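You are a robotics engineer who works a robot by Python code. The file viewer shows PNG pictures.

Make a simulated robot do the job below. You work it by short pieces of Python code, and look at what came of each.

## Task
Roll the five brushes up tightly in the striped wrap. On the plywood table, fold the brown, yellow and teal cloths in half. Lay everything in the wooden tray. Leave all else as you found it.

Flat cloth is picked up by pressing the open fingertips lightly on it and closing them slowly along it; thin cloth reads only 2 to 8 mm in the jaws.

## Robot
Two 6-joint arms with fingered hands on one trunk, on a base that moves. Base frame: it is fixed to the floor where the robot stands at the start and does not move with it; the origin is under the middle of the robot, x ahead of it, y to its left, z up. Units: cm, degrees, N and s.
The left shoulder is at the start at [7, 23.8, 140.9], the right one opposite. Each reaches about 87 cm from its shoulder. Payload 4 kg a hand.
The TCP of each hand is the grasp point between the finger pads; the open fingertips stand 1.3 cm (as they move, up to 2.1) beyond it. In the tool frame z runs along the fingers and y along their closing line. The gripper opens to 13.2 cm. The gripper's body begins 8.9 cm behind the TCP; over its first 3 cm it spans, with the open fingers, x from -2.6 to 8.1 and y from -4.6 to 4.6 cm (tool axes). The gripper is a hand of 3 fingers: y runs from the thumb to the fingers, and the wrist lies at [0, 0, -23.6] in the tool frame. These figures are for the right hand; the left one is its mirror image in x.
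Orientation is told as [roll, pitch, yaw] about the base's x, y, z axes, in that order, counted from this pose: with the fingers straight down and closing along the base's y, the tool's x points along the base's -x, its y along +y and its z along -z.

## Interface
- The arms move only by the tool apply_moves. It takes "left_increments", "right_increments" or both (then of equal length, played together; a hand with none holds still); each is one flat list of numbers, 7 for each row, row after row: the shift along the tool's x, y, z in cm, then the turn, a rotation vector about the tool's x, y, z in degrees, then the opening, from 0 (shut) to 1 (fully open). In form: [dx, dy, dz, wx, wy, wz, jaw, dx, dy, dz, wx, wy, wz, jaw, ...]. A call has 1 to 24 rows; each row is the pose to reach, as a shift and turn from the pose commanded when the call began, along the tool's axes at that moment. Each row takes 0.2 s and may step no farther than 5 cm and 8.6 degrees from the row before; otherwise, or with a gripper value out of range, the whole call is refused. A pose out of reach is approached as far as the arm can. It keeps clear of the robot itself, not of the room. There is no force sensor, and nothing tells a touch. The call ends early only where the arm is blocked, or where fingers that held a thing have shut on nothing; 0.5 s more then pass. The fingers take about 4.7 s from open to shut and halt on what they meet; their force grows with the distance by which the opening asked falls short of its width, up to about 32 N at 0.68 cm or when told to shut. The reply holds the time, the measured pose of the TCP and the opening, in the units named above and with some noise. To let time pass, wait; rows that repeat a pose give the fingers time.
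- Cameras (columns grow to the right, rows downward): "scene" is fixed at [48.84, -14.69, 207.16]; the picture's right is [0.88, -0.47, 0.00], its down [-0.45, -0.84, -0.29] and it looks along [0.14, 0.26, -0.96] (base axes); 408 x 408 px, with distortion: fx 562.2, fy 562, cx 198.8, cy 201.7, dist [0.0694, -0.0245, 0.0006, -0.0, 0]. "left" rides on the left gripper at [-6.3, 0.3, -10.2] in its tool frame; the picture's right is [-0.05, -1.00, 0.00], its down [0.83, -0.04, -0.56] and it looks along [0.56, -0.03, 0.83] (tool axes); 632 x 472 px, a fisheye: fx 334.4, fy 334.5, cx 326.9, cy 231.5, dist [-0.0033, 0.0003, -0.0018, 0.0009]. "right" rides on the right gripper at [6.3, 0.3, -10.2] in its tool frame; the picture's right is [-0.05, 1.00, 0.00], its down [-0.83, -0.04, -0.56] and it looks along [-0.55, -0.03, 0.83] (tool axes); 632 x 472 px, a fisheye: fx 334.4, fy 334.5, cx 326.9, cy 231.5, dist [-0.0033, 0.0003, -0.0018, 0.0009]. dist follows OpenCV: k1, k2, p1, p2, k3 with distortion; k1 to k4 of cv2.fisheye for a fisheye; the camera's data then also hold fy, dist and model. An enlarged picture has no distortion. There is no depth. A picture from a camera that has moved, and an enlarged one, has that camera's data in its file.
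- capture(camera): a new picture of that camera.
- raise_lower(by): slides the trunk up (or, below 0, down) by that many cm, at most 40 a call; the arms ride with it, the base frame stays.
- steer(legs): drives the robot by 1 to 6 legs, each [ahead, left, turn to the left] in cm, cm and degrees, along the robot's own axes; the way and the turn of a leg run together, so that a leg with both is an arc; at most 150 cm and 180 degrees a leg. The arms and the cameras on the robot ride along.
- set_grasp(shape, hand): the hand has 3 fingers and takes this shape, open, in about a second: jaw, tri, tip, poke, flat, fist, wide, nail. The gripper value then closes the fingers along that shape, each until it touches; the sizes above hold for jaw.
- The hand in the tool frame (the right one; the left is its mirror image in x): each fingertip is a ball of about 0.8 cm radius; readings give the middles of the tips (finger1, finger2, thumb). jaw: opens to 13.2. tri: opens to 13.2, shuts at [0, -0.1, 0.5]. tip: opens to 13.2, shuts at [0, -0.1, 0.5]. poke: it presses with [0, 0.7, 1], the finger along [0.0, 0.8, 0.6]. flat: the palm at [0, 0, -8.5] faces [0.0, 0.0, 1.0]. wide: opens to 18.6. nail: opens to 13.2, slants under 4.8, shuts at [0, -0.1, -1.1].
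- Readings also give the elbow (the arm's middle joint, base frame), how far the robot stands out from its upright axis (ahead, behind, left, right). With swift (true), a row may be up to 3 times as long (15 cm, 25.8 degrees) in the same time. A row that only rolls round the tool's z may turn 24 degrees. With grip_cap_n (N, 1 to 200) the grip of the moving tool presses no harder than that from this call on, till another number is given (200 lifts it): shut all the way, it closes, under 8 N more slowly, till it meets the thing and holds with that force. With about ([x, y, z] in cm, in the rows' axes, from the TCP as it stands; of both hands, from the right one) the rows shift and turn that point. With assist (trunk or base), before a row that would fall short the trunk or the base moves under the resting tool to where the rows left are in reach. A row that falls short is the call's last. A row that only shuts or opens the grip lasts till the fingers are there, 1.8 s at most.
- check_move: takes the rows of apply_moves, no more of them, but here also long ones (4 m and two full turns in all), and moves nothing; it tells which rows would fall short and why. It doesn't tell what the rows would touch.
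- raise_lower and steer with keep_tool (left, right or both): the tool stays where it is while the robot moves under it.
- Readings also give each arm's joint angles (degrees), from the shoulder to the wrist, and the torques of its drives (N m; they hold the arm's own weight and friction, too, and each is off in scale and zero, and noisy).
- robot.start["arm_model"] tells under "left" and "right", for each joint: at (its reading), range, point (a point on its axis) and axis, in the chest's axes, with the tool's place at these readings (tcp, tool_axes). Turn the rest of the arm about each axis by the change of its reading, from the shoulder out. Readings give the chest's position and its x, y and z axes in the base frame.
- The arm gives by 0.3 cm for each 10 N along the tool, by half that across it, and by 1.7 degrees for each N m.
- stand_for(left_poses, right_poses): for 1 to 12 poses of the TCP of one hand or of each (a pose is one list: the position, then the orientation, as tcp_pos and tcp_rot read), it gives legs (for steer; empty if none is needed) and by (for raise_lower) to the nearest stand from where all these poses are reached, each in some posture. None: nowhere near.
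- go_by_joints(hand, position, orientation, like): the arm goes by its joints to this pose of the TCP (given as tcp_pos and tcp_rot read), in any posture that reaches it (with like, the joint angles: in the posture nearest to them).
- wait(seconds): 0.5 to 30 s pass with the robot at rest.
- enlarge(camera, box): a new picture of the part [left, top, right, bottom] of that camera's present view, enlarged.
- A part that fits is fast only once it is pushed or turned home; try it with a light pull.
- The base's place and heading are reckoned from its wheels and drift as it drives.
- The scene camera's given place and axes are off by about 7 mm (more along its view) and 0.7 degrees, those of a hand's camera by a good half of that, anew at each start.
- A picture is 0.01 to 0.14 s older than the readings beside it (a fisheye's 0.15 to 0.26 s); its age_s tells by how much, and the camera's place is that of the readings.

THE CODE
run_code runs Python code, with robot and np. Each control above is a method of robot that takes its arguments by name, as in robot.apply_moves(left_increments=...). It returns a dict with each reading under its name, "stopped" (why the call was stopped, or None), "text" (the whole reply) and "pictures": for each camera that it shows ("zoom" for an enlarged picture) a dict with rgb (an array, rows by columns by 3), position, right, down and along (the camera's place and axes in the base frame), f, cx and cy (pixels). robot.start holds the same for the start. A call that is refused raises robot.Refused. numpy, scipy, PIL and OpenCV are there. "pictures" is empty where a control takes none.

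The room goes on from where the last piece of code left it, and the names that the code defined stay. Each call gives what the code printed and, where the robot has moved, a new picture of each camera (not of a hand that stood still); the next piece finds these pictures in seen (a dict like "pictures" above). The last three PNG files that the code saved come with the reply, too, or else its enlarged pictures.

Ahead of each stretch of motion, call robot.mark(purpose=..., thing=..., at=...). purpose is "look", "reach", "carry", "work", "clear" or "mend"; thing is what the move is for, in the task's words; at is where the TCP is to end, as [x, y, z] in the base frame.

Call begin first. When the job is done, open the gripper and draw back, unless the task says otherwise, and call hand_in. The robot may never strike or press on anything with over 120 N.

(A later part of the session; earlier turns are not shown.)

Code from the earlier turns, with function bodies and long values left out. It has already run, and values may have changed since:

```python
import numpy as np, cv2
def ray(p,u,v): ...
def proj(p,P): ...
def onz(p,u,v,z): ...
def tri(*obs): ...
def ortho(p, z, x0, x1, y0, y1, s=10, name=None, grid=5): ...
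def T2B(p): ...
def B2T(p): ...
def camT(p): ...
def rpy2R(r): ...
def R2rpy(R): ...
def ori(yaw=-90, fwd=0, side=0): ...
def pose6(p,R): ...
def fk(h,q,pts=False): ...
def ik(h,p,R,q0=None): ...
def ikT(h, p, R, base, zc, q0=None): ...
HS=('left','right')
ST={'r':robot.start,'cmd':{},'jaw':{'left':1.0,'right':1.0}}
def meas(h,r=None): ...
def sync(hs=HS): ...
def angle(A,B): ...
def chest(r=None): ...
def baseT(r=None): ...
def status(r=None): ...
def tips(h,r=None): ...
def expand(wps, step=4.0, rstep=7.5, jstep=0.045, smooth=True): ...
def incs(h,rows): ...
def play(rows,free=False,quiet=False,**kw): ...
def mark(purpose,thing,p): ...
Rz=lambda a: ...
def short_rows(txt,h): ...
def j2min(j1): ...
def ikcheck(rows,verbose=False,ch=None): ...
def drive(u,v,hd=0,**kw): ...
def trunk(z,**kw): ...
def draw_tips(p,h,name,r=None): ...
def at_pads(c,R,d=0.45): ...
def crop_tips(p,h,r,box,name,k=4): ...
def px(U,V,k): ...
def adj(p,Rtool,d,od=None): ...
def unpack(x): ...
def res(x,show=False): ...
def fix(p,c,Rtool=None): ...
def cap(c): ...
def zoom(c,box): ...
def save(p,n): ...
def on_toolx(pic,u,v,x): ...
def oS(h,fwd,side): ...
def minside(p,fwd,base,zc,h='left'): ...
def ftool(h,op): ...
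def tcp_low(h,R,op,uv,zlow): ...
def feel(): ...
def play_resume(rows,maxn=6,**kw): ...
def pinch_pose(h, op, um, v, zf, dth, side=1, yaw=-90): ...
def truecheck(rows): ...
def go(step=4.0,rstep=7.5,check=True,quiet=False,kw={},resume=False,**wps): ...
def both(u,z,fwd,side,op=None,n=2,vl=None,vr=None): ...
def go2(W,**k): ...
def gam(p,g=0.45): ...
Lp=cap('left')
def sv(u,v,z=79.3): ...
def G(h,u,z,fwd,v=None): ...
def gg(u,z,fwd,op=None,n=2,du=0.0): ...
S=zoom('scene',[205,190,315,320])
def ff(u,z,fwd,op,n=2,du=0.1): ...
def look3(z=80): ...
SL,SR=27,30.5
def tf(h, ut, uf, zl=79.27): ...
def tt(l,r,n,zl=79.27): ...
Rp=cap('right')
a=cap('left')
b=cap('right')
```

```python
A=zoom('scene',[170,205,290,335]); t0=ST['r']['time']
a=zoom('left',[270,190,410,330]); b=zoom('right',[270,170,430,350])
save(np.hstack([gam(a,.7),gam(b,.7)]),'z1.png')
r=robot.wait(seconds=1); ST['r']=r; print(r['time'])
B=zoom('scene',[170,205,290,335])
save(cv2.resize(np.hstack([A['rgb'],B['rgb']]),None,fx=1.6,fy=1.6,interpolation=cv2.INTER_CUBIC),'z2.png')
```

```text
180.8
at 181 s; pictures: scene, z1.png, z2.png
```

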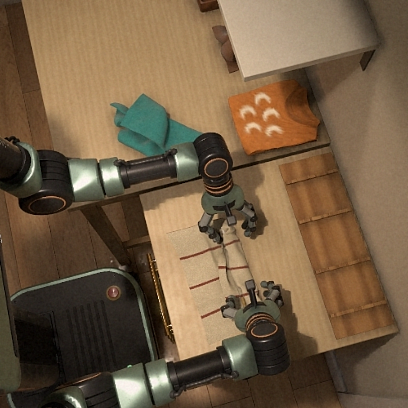

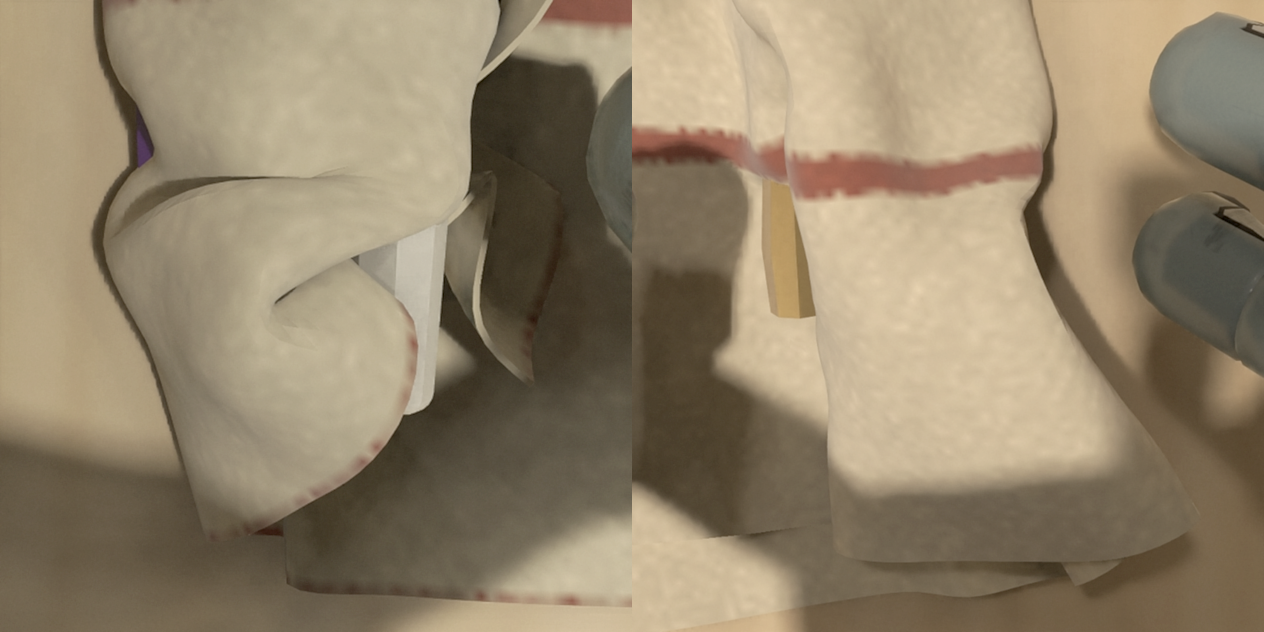

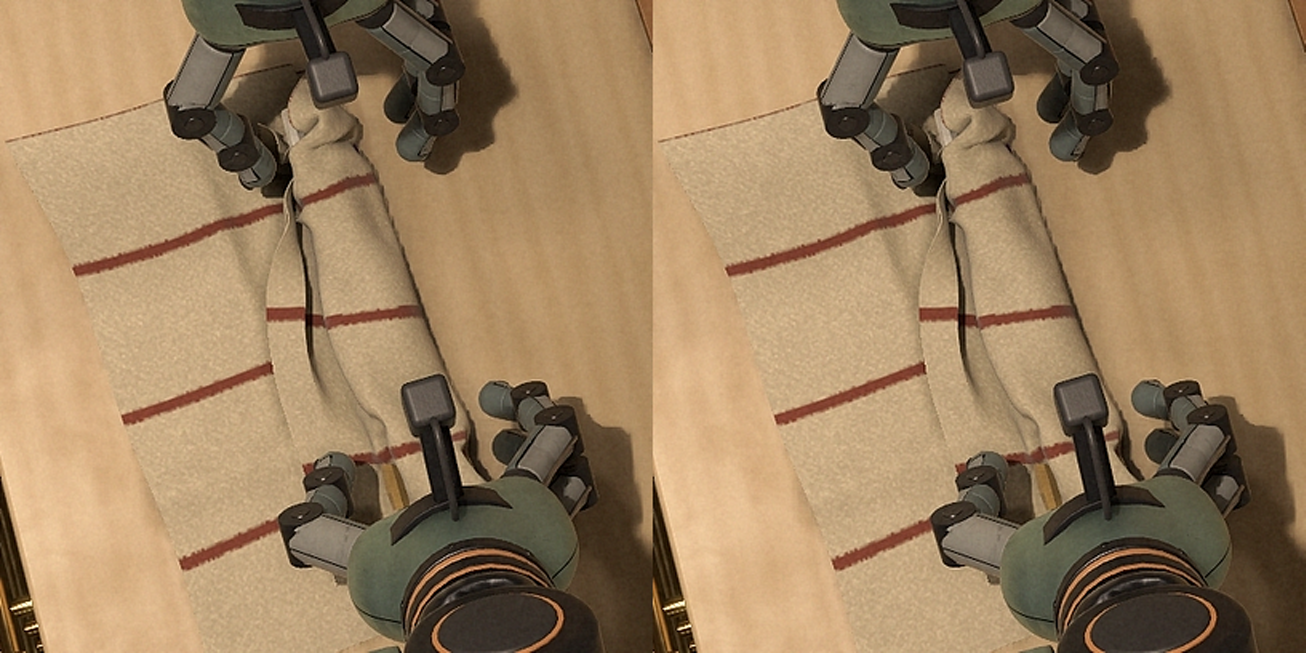

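```python
SL,SR=31.5,36.5; vL,vR=22.3,12.3
def tf(h,ut,uf,zl=79.15,dt=0.12):
    s=SL if h=='left' else SR; span=uf-ut; d=1.2*np.sin(np.radians(s))
    f=np.degrees(np.arcsin((d+0.06-dt)/span))
    return (*G(h,(ut+uf)/2,zl+dt+span/2*np.sin(np.radians(f))-0.06,f),span-1.7),f
def cyc(h,near,far,op=2.5,fmax=50,ztop=81.3,adv=3.0,shift=0.0,tin=1.3):
    c=(near+far)/2; s=(op+1.7)/2; W=[]
    W.append((*tf(h,near-tin-0.2,far+1.2,80.9)[0],2))
    W.append((*tf(h,near-tin,far+1.1)[0],2))
    w,f0=tf(h,c-s,c+s); W.append((*w,5))
    hs=max(s,(far-near)/2+0.5)
    for t in (1/3,2/3,1):
        f=f0+(fmax-f0)*t; a=np.radians(f)
        z=max(79.27+hs*np.sin(a),78.45+(hs+1.1)*np.sin(a)-1.6*np.cos(a)+1.3)
        W.append((*G(h,c+shift*t,z,f),op,2))
    F0=np.array([c+shift+hs*np.cos(a),z+hs*np.sin(a)]); dz=1.2*np.sin(np.radians(SL if h=='left' else SR))*0.88
    F1=np.array([c+shift-adv,ztop+dz])
    for t,zt,sp in ((0.3,0.2,2*hs+0.1),(0.65,0.75,2*hs+0.5),(1,1,2*hs+0.7)):
        F=np.array([F0[0]+(F1[0]-F0[0])*t,F0[1]+(F1[1]-F0[1])*zt]); a2=np.arcsin((F[1]-79.65)/sp)
        W.append((*G(h,F[0]-sp/2*np.cos(a2),F[1]-sp/2*np.sin(a2),np.degrees(a2)),sp-1.7,2))
    return W
WL=cyc('left',62.6,66.7,tin=1.8); WR=cyc('right',63.3,67.3)
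for w in WL: print(w[0],np.degrees(np.arctan2(w[1][2,1],w[1][0,1])).round(0),round(w[2],1),w[3])
rows=expand(dict(left=WL,right=WR)); print(len(rows['left']),truecheck(rows),ikcheck(rows,True))
```

```text
[64.22 22.54 81.63] 4.0 5.6 2
[64.27 22.54 79.88] 5.0 5.3 2
[64.6  22.54 79.87] 8.0 2.5 5
[64.51 22.54 80.57] 22.0 2.5 2
[64.42 22.54 81.08] 36.0 2.5 2
[64.36 22.54 81.76] 50.0 2.5 2
[62.72 22.54 81.68] 42.0 3.5 2
[60.62 22.54 81.29] 28.0 3.9 2
[58.82 22.54 81.11] 22.0 4.1 2
   left qmin [-11.  -9.   0.  67.  23. -81. -51.] qmax [ 12.  -7.   0.  91.  50. -37.  -3.]
   right qmin [ -8.  -8.   0.  62.  27. -79. -56.] qmax [ 15.  -6.   0.  86.  57. -40.  -5.]
21 True True
at 181 s; pictures: scene
```

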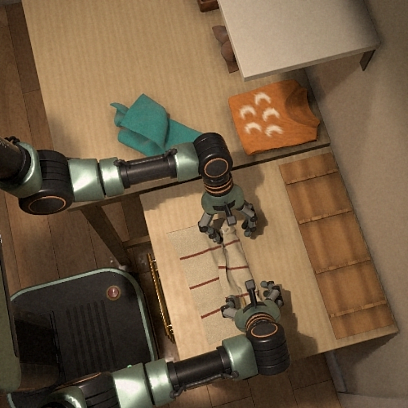

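```python
def run_cyc(WL,WR,cap_n=3,liftoff=True):
    mark('work','striped wrap',WL[-1][0])
    def split(W):
        w=W[2]; return W[:2]+[(w[0],w[1],w[2]+0.35,6),(w[0],w[1],w[2],1)],W[3:]
    a,b=split(WL); c,d=split(WR)
    ra=expand(dict(left=a,right=c))
    assert truecheck(expand(dict(left=WL,right=WR)))
    play_resume(ra,grip_cap_n=cap_n); r1=ST['r']
    play_resume(expand(dict(left=b,right=d))); r2=ST['r']
    if liftoff: play_resume(expand({h:[(ST['cmd'][h][0]+[0,0,1.0],None,None)] for h in HS}))
    for r in (r1,r2):
        print(r['time'],[(h,r[h+'_opening'],tips(h,r)[:,[0,2]].ravel(),r[h+'_joint torques'][0]) for h in HS])
    print('cmd end',WL[-1][0],meas('left',r2)[0],WR[-1][0],meas('right',r2)[0])
run_cyc(WL,WR); look3(80)
```

```text
183.8 [('left', 2.98, array([66.68, 80.49, 66.91, 79.2 , 62.56, 79.5 ]), 9.25), ('right', 3.05, array([67.35, 80.59, 67.72, 79.25, 63.12, 79.3 ]), 9.76)]
186.7 [('left', 4.01, array([61.28, 82.46, 61.8 , 81.17, 56.22, 79.74]), 5.57), ('right', 4.08, array([61.8 , 82.47, 62.42, 81.2 , 56.8 , 79.69]), 6.03)]
cmd end [58.82 22.54 81.11] [58.79 22.51 81.21] [59.54 12.03 81.12] [59.41 12.03 81.11]
at 187 s; pictures: scene, right, left, o3.png, z1.png
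```

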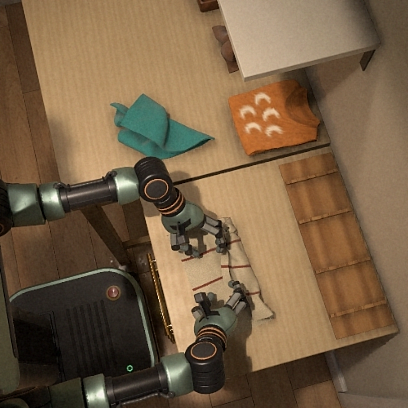

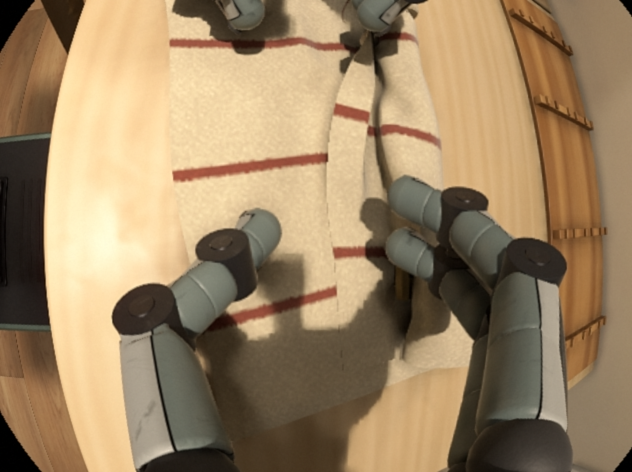

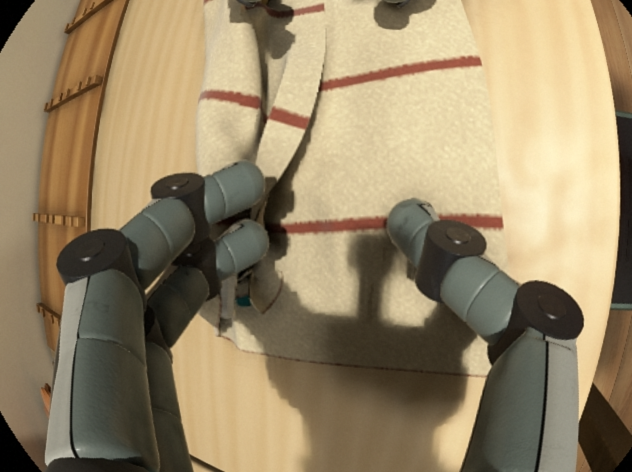

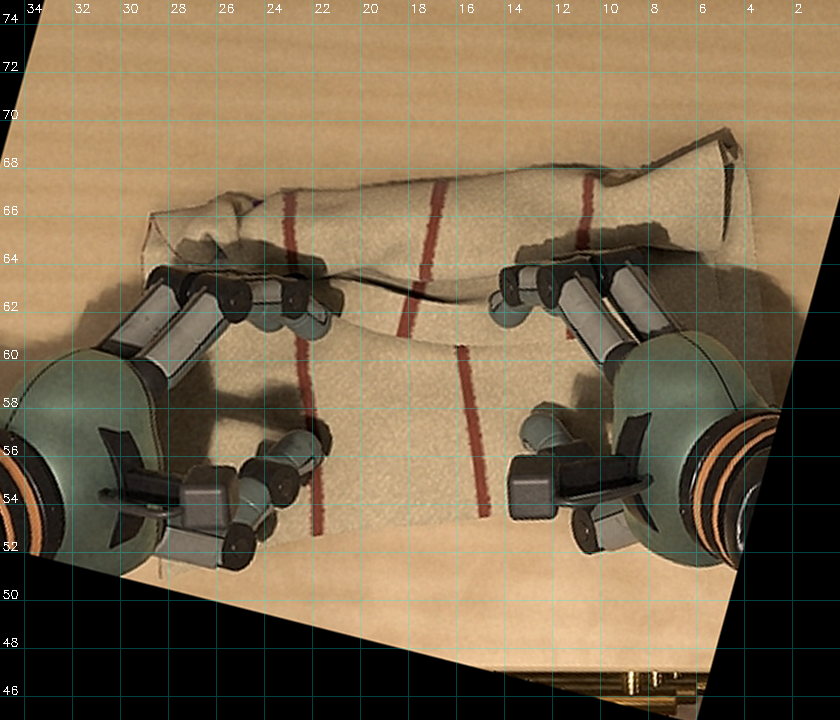

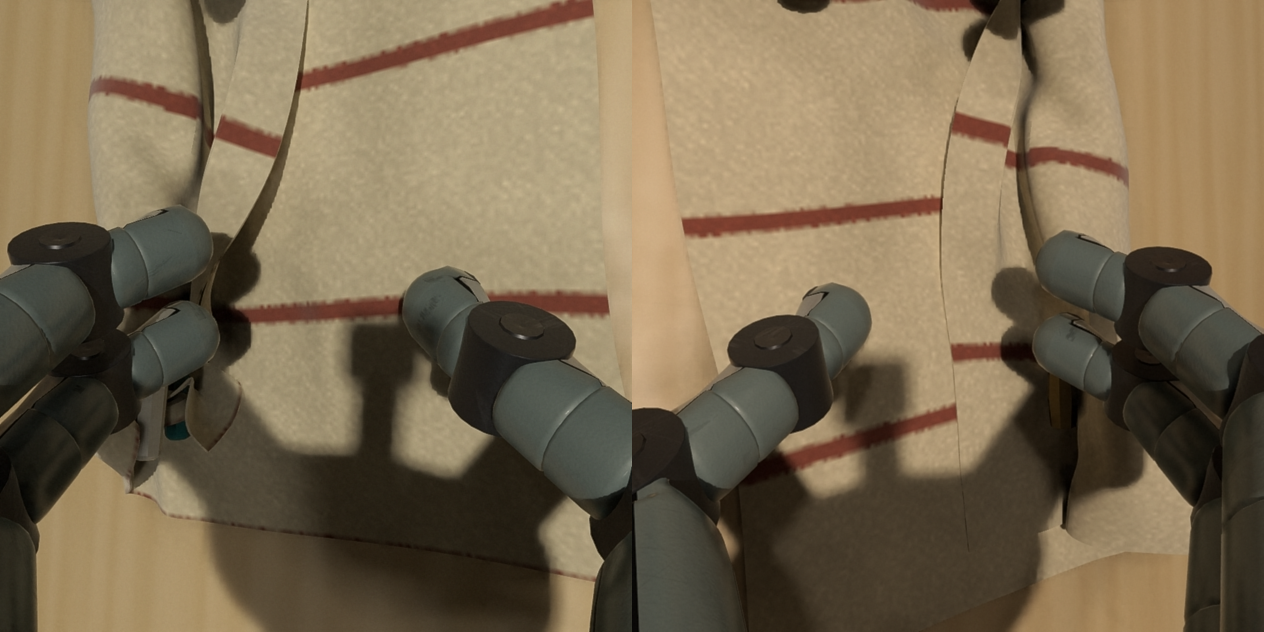

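```python
ZL=zoom('left',[200,20,400,340]); ZR=zoom('right',[290,20,450,380]); ZS=zoom('scene',[200,215,275,315])
save(ZL,'z1.png'); save(ZR,'z2.png'); save(cv2.resize(ZS['rgb'],None,fx=2,fy=2,interpolation=cv2.INTER_CUBIC),'z3.png')
print(ZL['position'],ZR['position'])
```

```text
[54.91 22.3  92.28] [54.44 11.42 93.65]
at 187 s; pictures: z1.png, z2.png, z3.png
```

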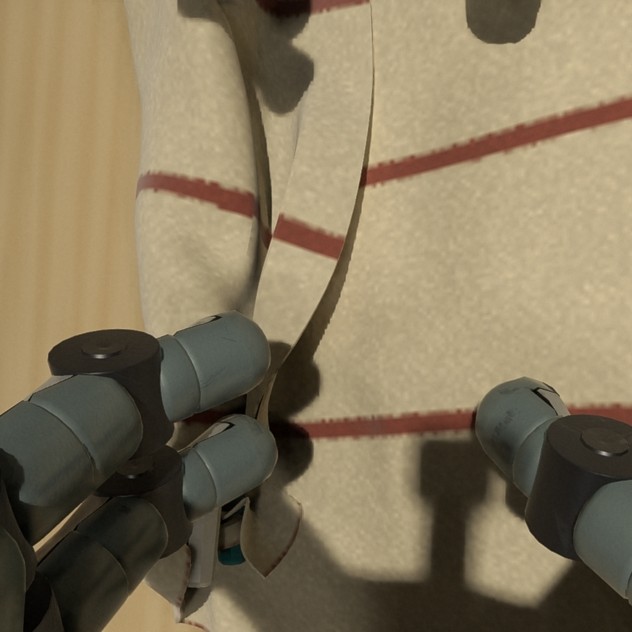

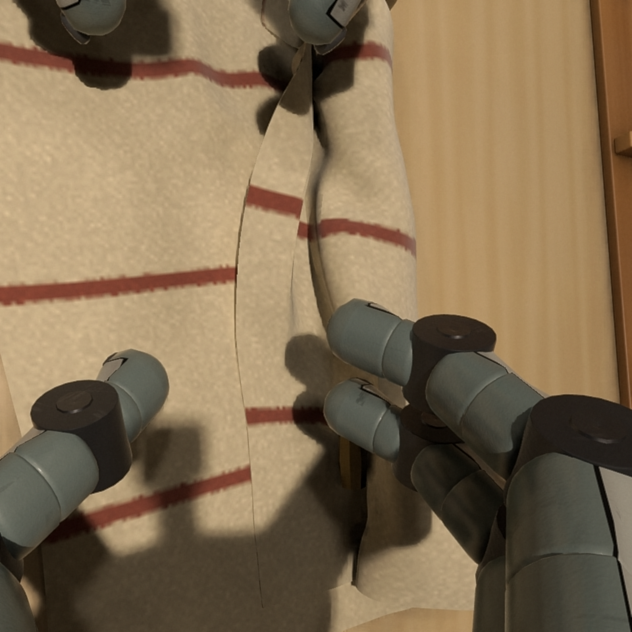

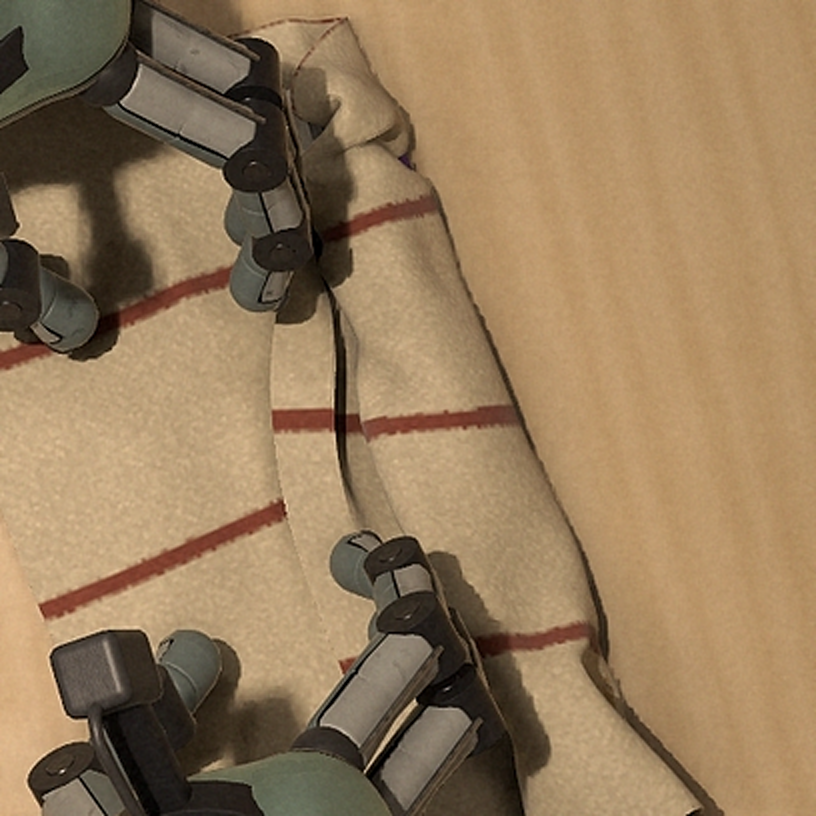

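```python
h2=lambda U,V:(ZS,*px(U,V,2))
print('edge mid stripe',tri((ZL,341,249),(ZR,248,196),h2(274,420)))
print('hem top crease',tri((ZL,277,225),(ZR,300,207),h2(333,419)))
print('edge right stripe',tri((ZR,246,415),h2(341,666)),tri((ZL,371,0),(ZR,246,415)))
print('bundle near top',tri((ZL,256,203),(ZR,321,229),h2(366,430)))
print('bundle far',tri((ZL,142,181),(ZR,414,245),h2(517,414)))
print('base stripe meets hem',tri((ZL,364,177),(ZR,237,274),h2(285,510)))
def curve3d(pa,A,pb,B):
    # points of curve A (picture pa) matched to polyline B (picture pb)
    B=np.array(B,float); out=[]
    for a in A:
        o,d=ray(pa,*a); ts=np.linspace(5,40,1400); P=o+ts[:,None]*d; P=P[(P[:,2]>77.5)&(P[:,2]<84)]; uv=proj(pb,P)
        Bd=np.concatenate([np.linspace(B[i],B[i+1],30) for i in range(len(B)-1)])
        dd=np.linalg.norm(uv[:,None]-Bd[None],axis=2).min(1); i=dd.argmin(); out.append(np.r_[P[i],dd[i]])
    return np.array(out)
print(curve3d(ZL,[(372,60),(367,150),(355,215),(325,290),(295,340),(272,378)],ZS,[px(*q,2) for q in [(341,666),(305,580),(285,510),(274,420),(270,370),(275,312)]]))
```

```text
edge mid stripe (array([61.03, 18.24, 79.38]), [0.04, 0.04, 0.07])
hem top crease (array([62.53, 17.75, 80.05]), [0.05, 0.03, 0.06])
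edge right stripe (array([60.98, 11.28, 78.54]), [0.15, 0.15]) (array([61.12, 11.12, 78.03]), [0.02, 0.02])
bundle near top (array([63.29, 17.15, 79.98]), [0.12, 0.03, 0.14])
bundle far (array([67.1 , 16.53, 80.16]), [0.43, 0.33, 0.38])
base stripe meets hem (array([60.85, 15.97, 78.38]), [0.08, 0.07, 0.1])
[[60.91 12.86 78.2   0.21]
 [60.74 15.46 78.67  0.29]
 [60.91 17.19 78.87  0.13]
 [61.25 19.3  79.73  0.16]
 [61.68 20.62 80.37  0.25]
 [62.11 21.57 80.65 11.82]]
at 187 s; pictures: none, as the robot has not moved
```

```python
def th_pose(h,u,v,z,fwd,op,side):
    R=oS(h,fwd,side); y=-(op/2+0.88) if op>0.3 else -0.6
    return np.array([u,v,z])-R@np.array([0,y,0.35]),R,op
mark('mend','striped wrap',[62.3,20,80.6])
trunk(143)
for p,f in (([62.3,20.0,80.5],42),([60,20,83],35),([64,23,80.5],42),([66,23,80.5],42)):
    print(p,f,minside(p,f,(15.47,16.28,0),143),minside([p[0],11,p[2]],f,(15.47,16.28,0),143,'right'))
W=[(*th_pose('left',59.0,20.3,80.2,40,2.2,33),3),(*th_pose('left',60.0,20.3,79.42,43,2.0,33),2),(*th_pose('left',61.5,20.1,79.42,43,2.0,33),3)]
go(left=W); print(tips('left'))
save(np.hstack([zoom('left',[220,100,440,330])['rgb'],zoom('right',[250,0,450,200])['rgb']]),'z1.png')
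```

```text
t 188.4 stopped None base [15.47 16.28 -0.1 ] chest z 142.97
  left p [58.87 22.57 86.13] err [0. 0. 0.] ang 0.0 open 4.01 q [-10. -10.   0.  94.  26. -66. -16.]
  right p [59.52 12.01 86.12] err [0. 0. 0.] ang 0.0 open 4.1 q [ -8.  -9.   0.  90.  32. -65. -20.]
[62.3, 20.0, 80.5] 42 (34, array([ -6.,  -9.,   0.,  71.,  50., -38., -51.])) (30, array([ -8.,  -9.,   0.,  74.,  44., -36., -46.]))
[60, 20, 83] 35 (36, array([-10.,  -9.,   0.,  81.,  41., -49., -37.])) (32, array([-11.,  -9.,   0.,  84.,  36., -47., -33.]))
[64, 23, 80.5] 42 (26, array([ -7.,  -9.,   0.,  73.,  38., -34., -40.])) (30, array([ -5.,  -9.,   0.,  71.,  44., -35., -45.]))
[66, 23, 80.5] 42 (24, array([ -4.,  -9.,   0.,  71.,  34., -32., -36.])) (28, array([ -2.,  -9.,   0.,  68.,  41., -34., -42.]))
t 190.4 stopped None base [15.47 16.28 -0.1 ] chest z 142.97
  left p [62.58 20.21 80.94] err [-0.1  -0.08  0.02] ang 0.5 open 2.02 q [ -7.  -9.   0.  72.  48. -37. -50.]
  right p [59.47 12.05 86.13] err [-0.05  0.04  0.01] ang 0.1 open 4.1 q [ -8.  -9.   0.  90.  32. -65. -20.]
[[63.7  18.94 82.22]
 [64.62 20.95 81.36]
 [61.4  19.95 79.41]]
at 190 s; pictures: scene, right, left, z1.png
```

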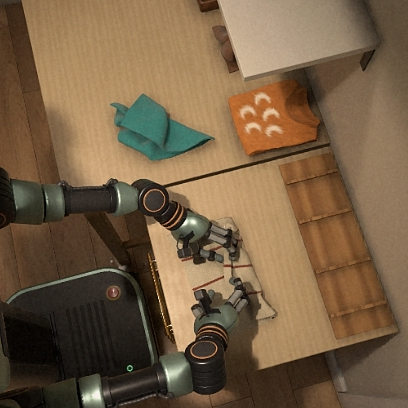

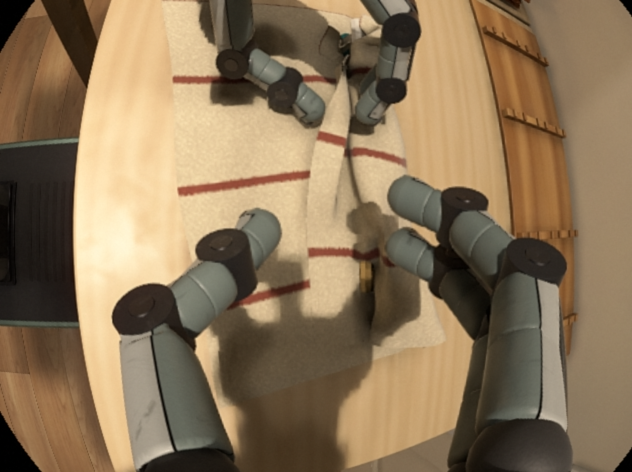

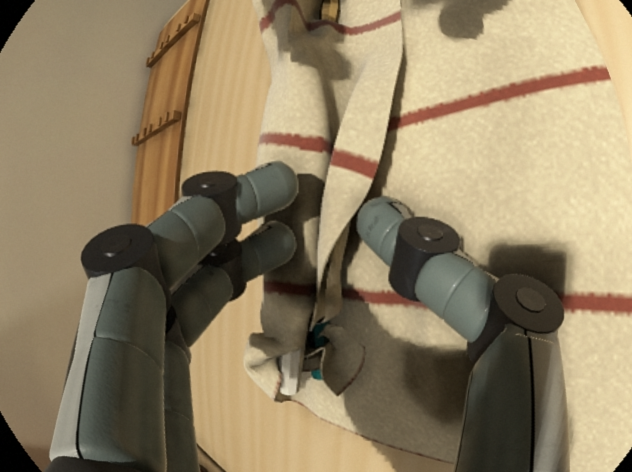

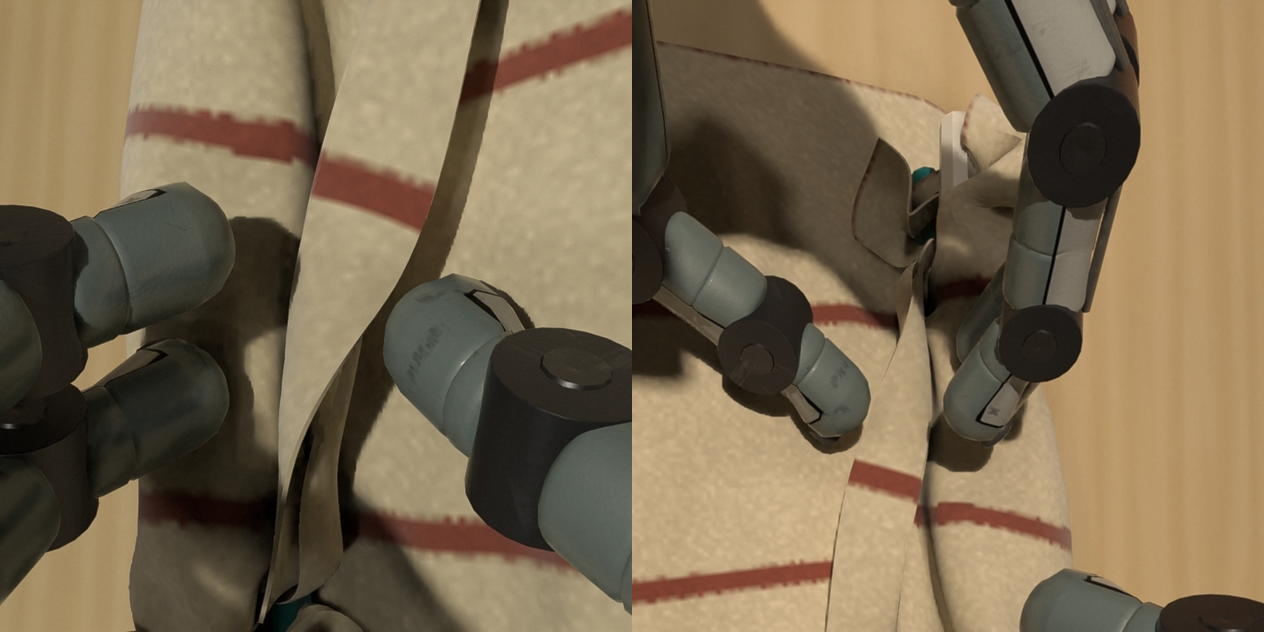

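```python
def of_pose(h,u,v,z,fwd,op,side):
    # pose that puts the outer (lower) finger's ball at u,z with the thumb's line at v
    R=oS(h,fwd,side); f=ftool(h,max(op,-0.4))@R.T; o=f[:2][np.argmin(f[:2,2])]
    return np.array([u-o[0],v-f[2,1],z-o[2]]),R,op
W=[(*of_pose('left',63.6,19.9,81.05,38,1.9,33),2),(*of_pose('left',62.9,19.8,80.7,33,1.6,33),2),(*of_pose('left',62.6,19.7,80.1,28,1.2,33),2)]
for w in W: print(w[0]+ftool('left',w[2])@w[1].T)
go(left=W); print(tips('left'))
save(np.hstack([zoom('left',[220,100,440,330])['rgb'],zoom('right',[250,0,450,200])['rgb']]),'z1.png')
```

```text
[[62.78 18.82 82.09]
 [63.6  20.82 81.05]
 [60.27 19.9  79.45]]
[[62.18 18.72 81.81]
 [62.9  20.72 80.7 ]
 [59.69 19.8  79.56]]
[[61.98 18.62 81.27]
 [62.6  20.62 80.1 ]
 [59.66 19.7  79.43]]
left hand would fall short: row 6 (row 6: the arm would meet the robot's body; short by 0.3 cm and 5.0 degrees; another posture of the arm reaches the last pose; with assist the robot looks for a place from which the rows are in reach)
left fingertips at the last pose, as now bent (base frame): [[64.7, 4.3, 81.5], [65.8, 6.1, 80.3], [62.1, 6.0, 79.3]]
Traceback (most recent call last):
  File "code86", line 8, in <module>
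    go(left=W); print(tips('left'))
    ~~^^^^^^^^
  File "code58", line 13, in go
    ikcheck(rows); raise RuntimeError('out of reach')
                   ^^^^^^^^^^^^^^^^^^^^^^^^^^^^^^^^^^
RuntimeError: out of reach
at 193 s; pictures: scene
```

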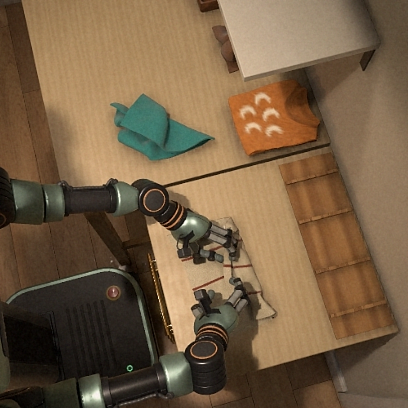

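```python
W=[(*of_pose('left',63.6,19.95,81.05,38,1.9,34),2),(*of_pose('left',62.9,19.9,80.7,33,1.6,35),2),(*of_pose('left',62.6,19.9,80.1,28,1.2,35.5),2)]
go(left=W); print(tips('left'))
save(np.hstack([zoom('left',[220,100,440,330])['rgb'],zoom('right',[250,0,450,200])['rgb']]),'z1.png')
```

```text
t 194.6 stopped None base [15.47 16.28 -0.1 ] chest z 142.97
  left p [60.75 20.06 80.5 ] err [-0.08 -0.06  0.05] ang 0.2 open 1.49 q [ -4.  -9.   0.  74.  38. -51. -31.]
  right p [59.47 12.05 86.13] err [-0.05  0.04  0.01] ang 0.1 open 4.1 q [ -8.  -9.   0.  90.  32. -65. -20.]
[[61.85 18.83 81.34]
 [62.53 20.69 80.19]
 [59.55 19.86 79.71]]
at 195 s; pictures: scene, left, z1.png
```

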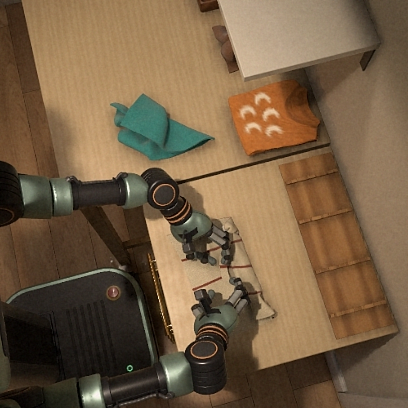

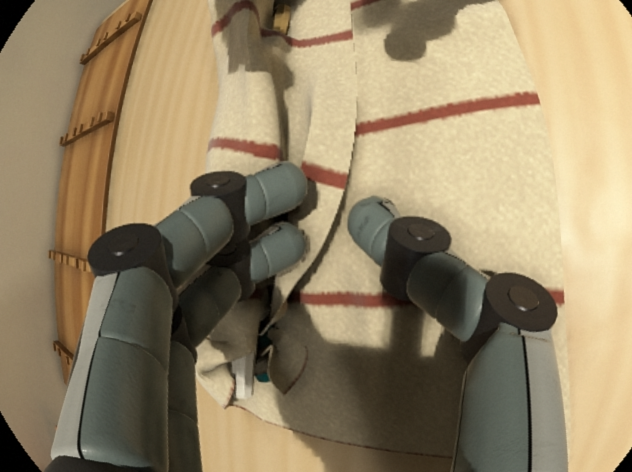

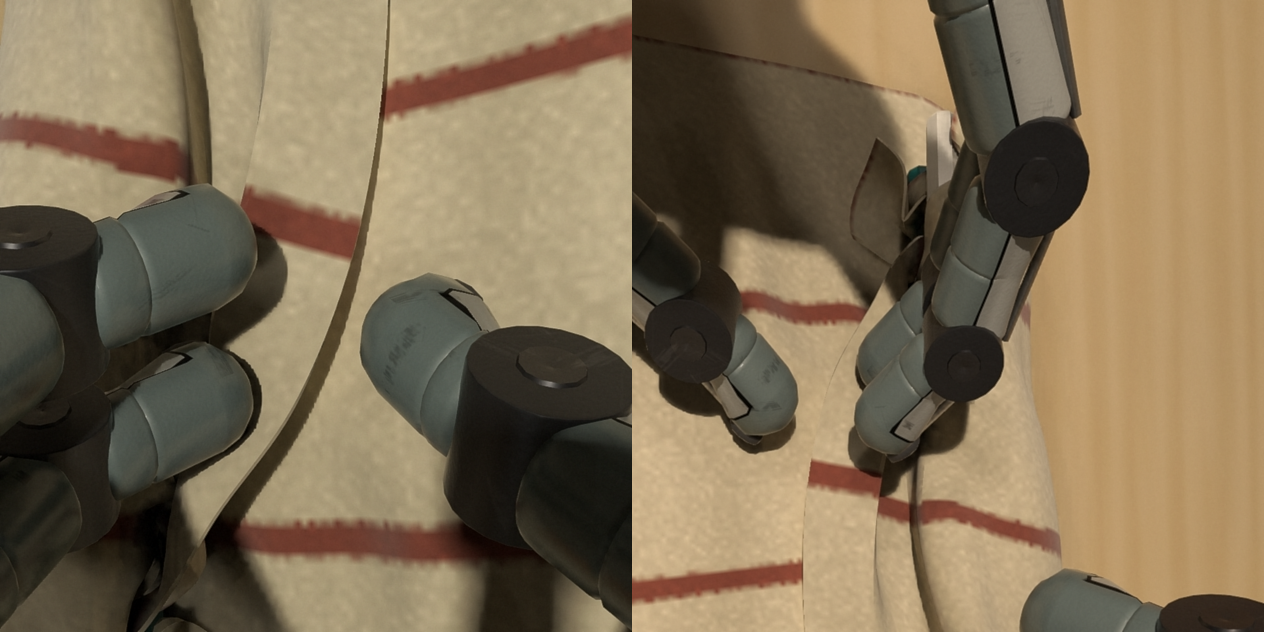

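```python
cL=ST['cmd']['left']; 
for h,p in (('left',[55.5,25.6,79.6]),('right',[57.5,5.2,79.6]),('left',[55.5,25.6,83]),('right',[57.5,5.2,83])): print(h,minside(p,2,(15.47,16.28,0),143,h))
mark('reach','striped wrap',[55.5,25.6,79.6])
go(left=[(cL[0]+[0,0.1,1.8],None,2.0,2),([56,25.6,83],oS('left',3,20),4.6,5)],right=[([59.2,10.8,85.8],oS('right',20,33),4.1,2),([57.5,5.2,83],oS('right',3,15),4.4,5)])
Lp=cap('left');Rp=cap('right');S=zoom('scene',[165,190,315,340])
save(np.hstack([ortho(Lp,78.3,46,72,15,33,s=30,grid=1),ortho(Rp,78.3,46,72,-2,16,s=30,grid=1)]),'o1.png')
ortho(S,78.5,45,75,-2,35,s=24,name='o3.png',grid=2)
```

```text
left (20, array([ -2.,  -9.,   0.,  79.,  11., -76.,  -3.]))
right (16, array([  2.,  -8.,   0.,  77.,   8., -77.,  -2.]))
left (22, array([ -3.,  -9.,   0.,  87.,  14., -82.,  -3.]))
right (16, array([  0.,  -9.,   0.,  85.,   7., -83.,  -1.]))
left hand would fall short: row 6, 7 (row 6: the arm would meet the robot's body; short by 1.1 cm and 4.0 degrees; the last pose is in reach with the trunk moved by 5.0 cm; with assist the robot looks for a place from which the rows are in reach)
left fingertips at the last pose, as now bent (base frame): [[61.3, 10.9, 83.0], [61.8, 13.1, 82.2], [58.7, 12.8, 82.7]]
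right fingertips at the last pose, as now bent (base frame): [[60.1, -7.0, 83.0], [59.7, -9.3, 82.3], [54.4, -6.9, 82.4]]
Traceback (most recent call last):
  File "code88", line 5, in <module>
    go(left=[(cL[0]+[0,0.1,1.8],None,2.0,2),([56,25.6,83],oS('left',3,20),4.6,5)],right=[([59.2,10.8,85.8],oS('right',20,33),4.1,2),([57.5,5.2,83],oS('right',3,15),4.4,5)])
    ~~^^^^^^^^^^^^^^^^^^^^^^^^^^^^^^^^^^^^^^^^^^^^^^^^^^^^^^^^^^^^^^^^^^^^^^^^^^^^^^^^^^^^^^^^^^^^^^^^^^^^^^^^^^^^^^^^^^^^^^^^^^^^^^^^^^^^^^^^^^^^^^^^^^^^^^^^^^^^^^^^^^^^^^
  File "code58", line 13, in go
    ikcheck(rows); raise RuntimeError('out of reach')
                   ^^^^^^^^^^^^^^^^^^^^^^^^^^^^^^^^^^
RuntimeError: out of reach
at 195 s; pictures: scene
```

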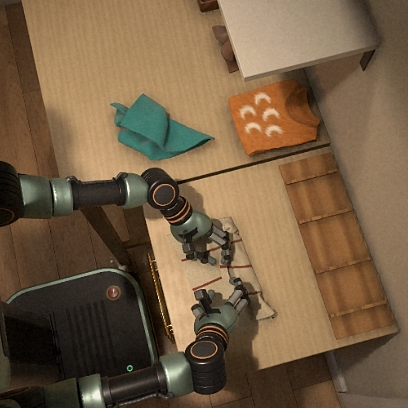

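```python
for bu,zc in ((2,143),(0,140),(-2,136),(4,145)):
    print(bu,zc,minside([55.5,25.6,79.6],2,(bu,15.4,0),zc),minside([57.3,5.2,79.6],2,(bu,15.4,0),zc,'right'))
    print('    ',minside([62,26,90],5,(bu,15.4,0),zc),minside([74,26,81],30,(bu,15.4,0),zc))
for bu,zc in ((10,136),(12,140),(8,132)):
    print(bu,zc,[minside(p,f,(bu,17,0),zc) for p,f in (([76,27,80],10),([70,22,79.7],0),([70,22,82],55),([70,22,82],-10))])
```

```text
2 143 (4, array([ 28., -12.,   0.,  40.,  -7., -67.,   8.])) (0, array([ 38., -13.,   0.,  24., -12., -61.,  13.]))
     (0, array([ 35., -14.,   0.,  49., -12., -80.,   9.])) (None, array([ 44.,   2.,   0.,  11.,  69., -45., -58.]), 9.5)
0 140 (2, array([ 31., -13.,   0.,  42., -10., -71.,   9.])) (0, array([ 39., -13.,   0.,  28., -11., -66.,  12.]))
     (0, array([ 39., -14.,   0.,  47., -11., -83.,   9.])) (None, array([ 46.,   2.,   0.,  11.,  67., -47., -55.]), 9.2)
-2 136 (2, array([ 33., -13.,   0.,  46.,  -9., -78.,   9.])) (0, array([ 40., -13.,   0.,  34., -11., -73.,  11.]))
     (0, array([ 44., -14.,   0.,  46., -10., -86.,   9.])) (None, array([ 50.,   2.,   0.,  11.,  65., -49., -52.]), 8.6)
4 145 (8, array([ 25., -10.,   0.,  42.,  -2., -65.,   5.])) (0, array([ 34., -13.,   0.,  26., -13., -60.,  13.]))
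     (6, array([ 29., -12.,   0.,  55.,  -5., -79.,   6.])) (None, array([ 42.,   2.,   0.,  11.,  70., -45., -61.]), 9.4)
10 136 [(None, array([ 48.,   2.,   0.,  11.,  56., -61., -34.]), 4.6), (16, array([ 52., -11.,   0.,  11.,  10., -61.,   4.])), (28, array([  6.,  -9.,   0.,  69.,  45., -31., -49.])), (None, array([ 50.,  -1.,   0.,  11.,  49., -73., -14.]), 3.1)]
12 140 [(None, array([ 45.,   2.,   0.,  11.,  58., -58., -37.]), 5.3), (None, array([ 43.,  -1.,   0.,  11.,  53., -62., -27.]), 3.2), (28, array([  5.,  -9.,   0.,  61.,  57., -27., -62.])), (None, array([ 46.,  -1.,   0.,  11.,  50., -69., -17.]), 3.8)]
8 132 [(None, array([ 52.,   3.,   0.,  11.,  55., -64., -31.]), 4.1), (10, array([ 56., -13.,   0.,  11.,   3., -66.,  10.])), (30, array([  8.,  -9.,   0.,  73.,  41., -37., -42.])), (None, array([ 53.,  -1.,   0.,  11.,  48., -76., -11.]), 2.7)]
at 195 s; pictures: none, as the robot has not moved
```

```python
mark('reach','striped wrap',[55.5,25.6,79.6])
go(left=[(cL[0]+[0,0.1,2.2],None,2.0,2)],quiet=True)
drive(1.5,15.4,0,keep_tool='both')
go(left=[([56,25.6,82.5],oS('left',3,7),4.6,5)],right=[([57.5,5.2,82.5],oS('right',3,3),4.4,5)])
Lp=cap('left');Rp=cap('right');S=zoom('scene',[165,190,315,340])
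save(np.hstack([ortho(Lp,78.3,46,72,15,33,s=30,grid=1),ortho(Rp,78.3,46,72,-2,16,s=30,grid=1)]),'o1.png')
ortho(S,78.5,45,75,-2,35,s=24,name='o3.png',grid=2)
```

```text
t 199.1 stopped None base [ 1.38 16.   -0.1 ] chest z 142.97
  left p [60.78 20.05 82.59] err [0. 0. 0.] ang 0.0 open 1.92 q [ 23.  -6.   0.  44.  43. -47. -32.]
  right p [59.45 11.93 86.06] err [0. 0. 0.] ang 0.0 open 4.1 q [ 19.  -7.   0.  58.  35. -58. -21.]
t 201.5 stopped None base [ 1.4  16.01 -0.1 ] chest z 142.97
  left p [55.92 25.62 82.5 ] err [-0.08  0.02  0.  ] ang 0.2 open 4.49 q [ 25. -12.   0.  52.  -4. -73.   6.]
  right p [57.54  5.24 82.51] err [0.04 0.04 0.01] ang 0.1 open 4.42 q [ 30. -12.   0.  44.  -8. -71.   8.]
at 202 s; pictures: scene, right, left, o1.png, o3.png
```

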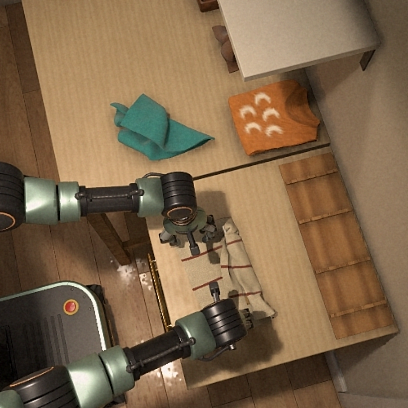

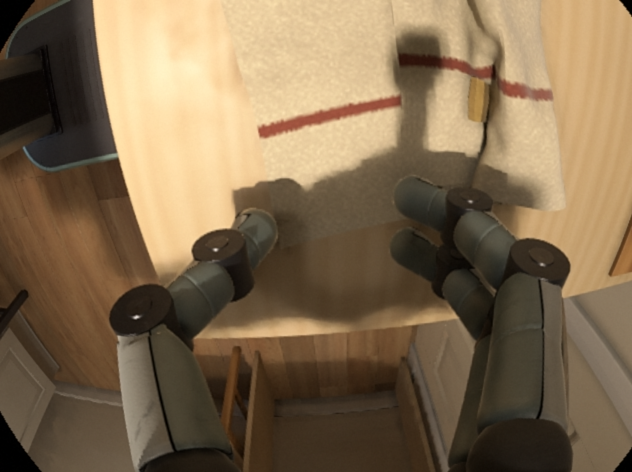

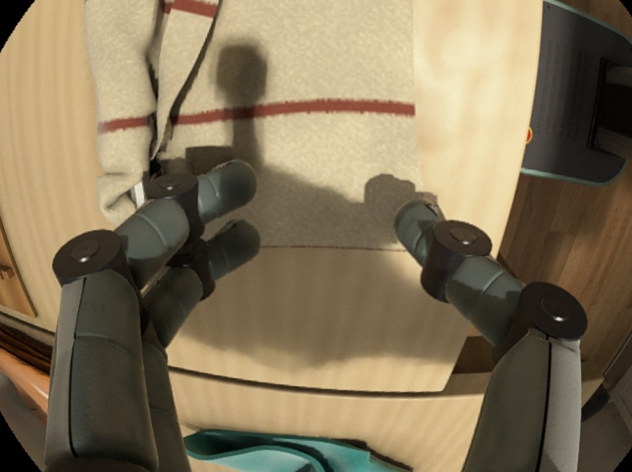

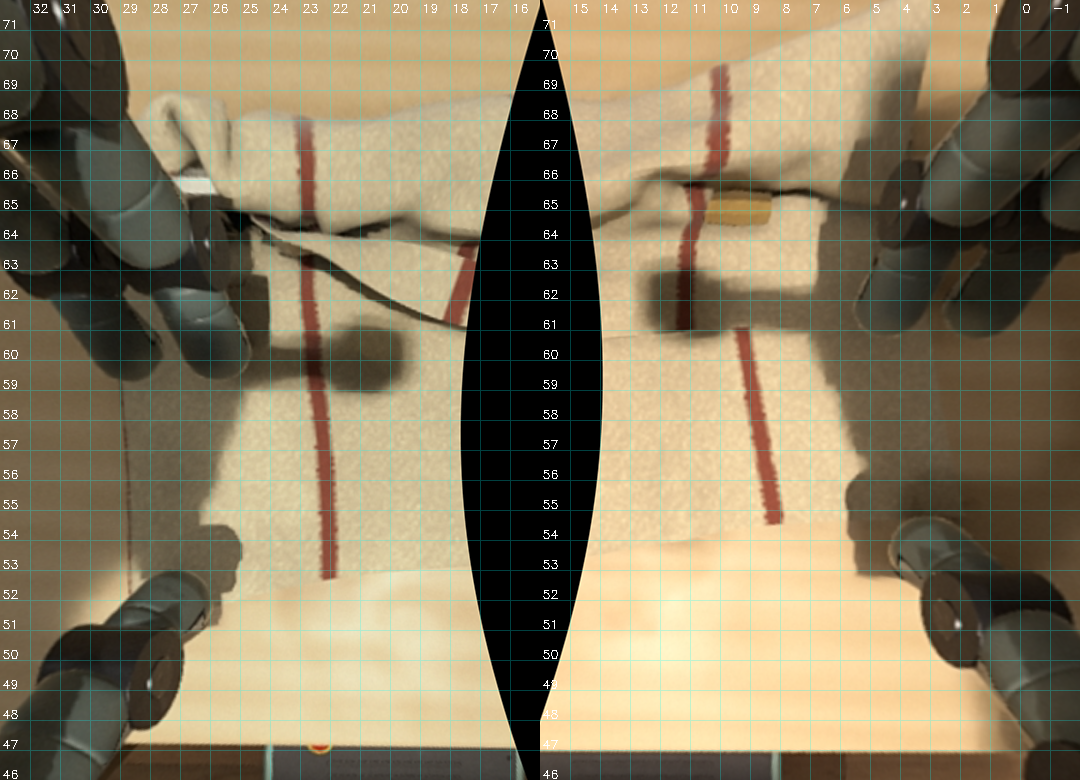

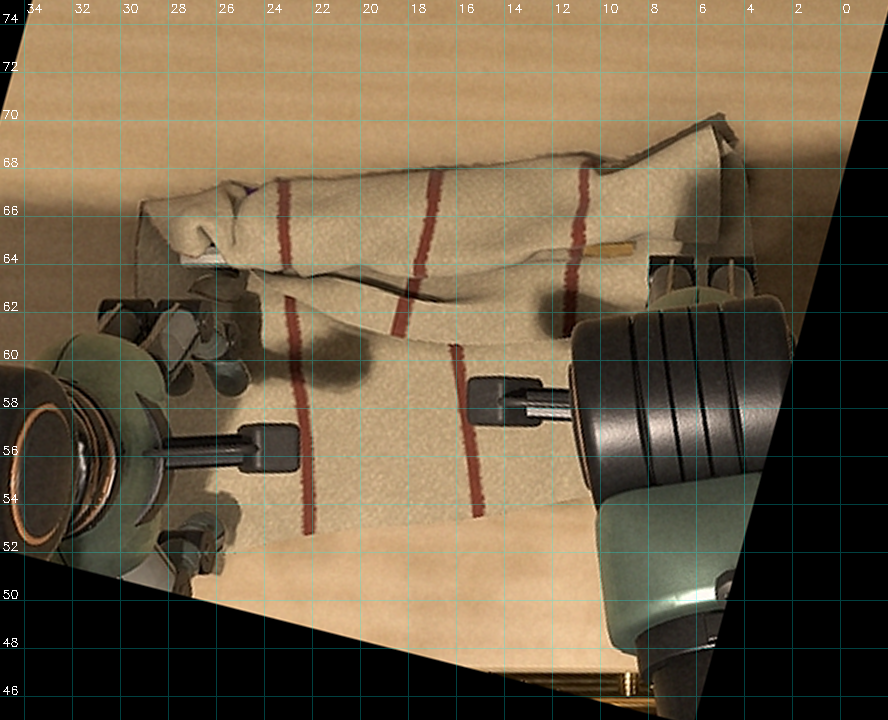

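```python
def pinch_wps(h,R,ut,uf,v,zpress,uend,zabove=0.5,n=7):
    # thumb from ut, fingers from uf, closing to the middle uend; R fixed; closing line along u
    W=[]; op0=uf-ut-1.7; um0=(ut+uf)/2
    def P(op,um,z):
        f=ftool(h,op)@R.T; m=(f[:2].mean(0)+f[2])/2
        return np.array([um-m[0],v-m[1],z-(f[:2,2].min()+f[2,2])/2])
    W.append((P(op0,um0,zpress+0.25+zabove),R,op0,2)); W.append((P(op0,um0,zpress),R,op0,2))
    for t in np.linspace(0,1,n+1)[1:]:
        W.append((P(op0*(1-t),um0+(uend-um0)*t,zpress),R,op0*(1-t),2))
    W.append((None,None,0.0,3)); return W
RL,RR=oS('left',2.5,5),oS('right',2,1)
WL=pinch_wps('left',RL,52.55,58.4,25.8,78.84,57.0); WR=pinch_wps('right',RR,55.2,60.45,5.0,78.8,59.3)
mark('work','striped wrap',WL[-2][0])
go(left=WL,right=WR,resume=True,kw=dict(grip_cap_n=8)); feel()
a=np.hstack([zoom('left',[220,100,440,330])['rgb'],zoom('right',[230,110,450,330])['rgb']])
go(left=[(ST['cmd']['left'][0]+[0,0,1.6],oS('left',2.5,6),0.0,3)],right=[(ST['cmd']['right'][0]+[0,0,1.6],None,0.0,3)],resume=True); feel()
save(np.vstack([a,np.hstack([zoom('left',[220,100,440,330])['rgb'],zoom('right',[230,110,450,330])['rgb']])]),'z1.png')
```

```text
right hand would fall short: row 5, 6, 7, 8, 9, 10, 11, 12, 13, 14, 15, 16, 17, 18, 19, 20, 21 (row 5: the arm is stretched; short by 0.3 cm and 0.0 degrees; the last pose is in reach with the trunk moved by -5.0 cm; with assist the robot looks for a place from which the rows are in reach)
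left fingertips at the last pose, as now bent (base frame): [[64.0, 10.7, 79.0], [64.6, 13.1, 78.8], [58.2, 13.3, 78.8]]
right fingertips at the last pose, as now bent (base frame): [[62.1, -7.7, 78.9], [61.5, -10.1, 78.9], [56.0, -7.6, 78.8]]
  IK right 3 [57.86  4.99 79.27] 0.32 [ 45. -11.   0.  11.  -9. -54.  13.]
  IK right 4 [57.97  4.99 79.27] 0.39 [ 45. -11.   0.  11.  -9. -54.  13.]
  IK right 5 [58.07  4.99 79.27] 0.46 [ 45. -11.   0.  11.  -9. -54.  13.]
  IK right 6 [58.18  4.99 79.27] 0.53 [ 45. -11.   0.  11.  -9. -54.  13.]
  IK right 7 [58.29  4.99 79.27] 0.6 [ 45. -11.   0.  11.  -9. -54.  13.]
  IK right 8 [58.39  4.99 79.27] 0.67 [ 45. -11.   0.  11.  -9. -54.  13.]
  IK right 9 [58.5   4.99 79.27] 0.73 [ 45. -11.   0.  11.  -9. -54.  13.]
  IK right 10 [58.6   4.99 79.27] 0.8 [ 45. -11.   0.  11.  -9. -54.  13.]
  IK right 11 [58.71  4.99 79.27] 0.87 [ 45. -11.   0.  11.  -9. -54.  13.]
  IK right 12 [58.81  4.99 79.27] 0.94 [ 45. -11.   0.  11.  -9. -54.  13.]
  IK right 13 [58.92  4.99 79.27] 1.01 [ 45. -11.   0.  11.  -9. -54.  13.]
  IK right 14 [59.02  4.99 79.27] 1.08 [ 45. -11.   0.  11.  -9. -54.  13.]
  IK right 15 [59.13  4.99 79.27] 1.15 [ 45. -11.   0.  11.  -9. -54.  13.]
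  IK right 16 [59.23  4.99 79.27] 1.22 [ 45. -11.   0.  11.  -9. -54.  13.]
  IK right 17 [59.34  4.99 79.27] 1.29 [ 46. -11.   0.  11.  -9. -54.  13.]
  IK right 18 [59.34  4.99 79.27] 1.29 [ 46. -11.   0.  11.  -9. -54.  13.]
  IK right 19 [59.34  4.99 79.27] 1.29 [ 46. -11.   0.  11.  -9. -54.  13.]
  IK right 20 [59.34  4.99 79.27] 1.29 [ 46. -11.   0.  11.  -9. -54.  13.]
Traceback (most recent call last):
  File "code91", line 15, in <module>
    go(left=WL,right=WR,resume=True,kw=dict(grip_cap_n=8)); feel()
    ~~^^^^^^^^^^^^^^^^^^^^^^^^^^^^^^^^^^^^^^^^^^^^^^^^^^^^
  File "code58", line 13, in go
    ikcheck(rows); raise RuntimeError('out of reach')
                   ^^^^^^^^^^^^^^^^^^^^^^^^^^^^^^^^^^
RuntimeError: out of reach
at 202 s; pictures: scene
```

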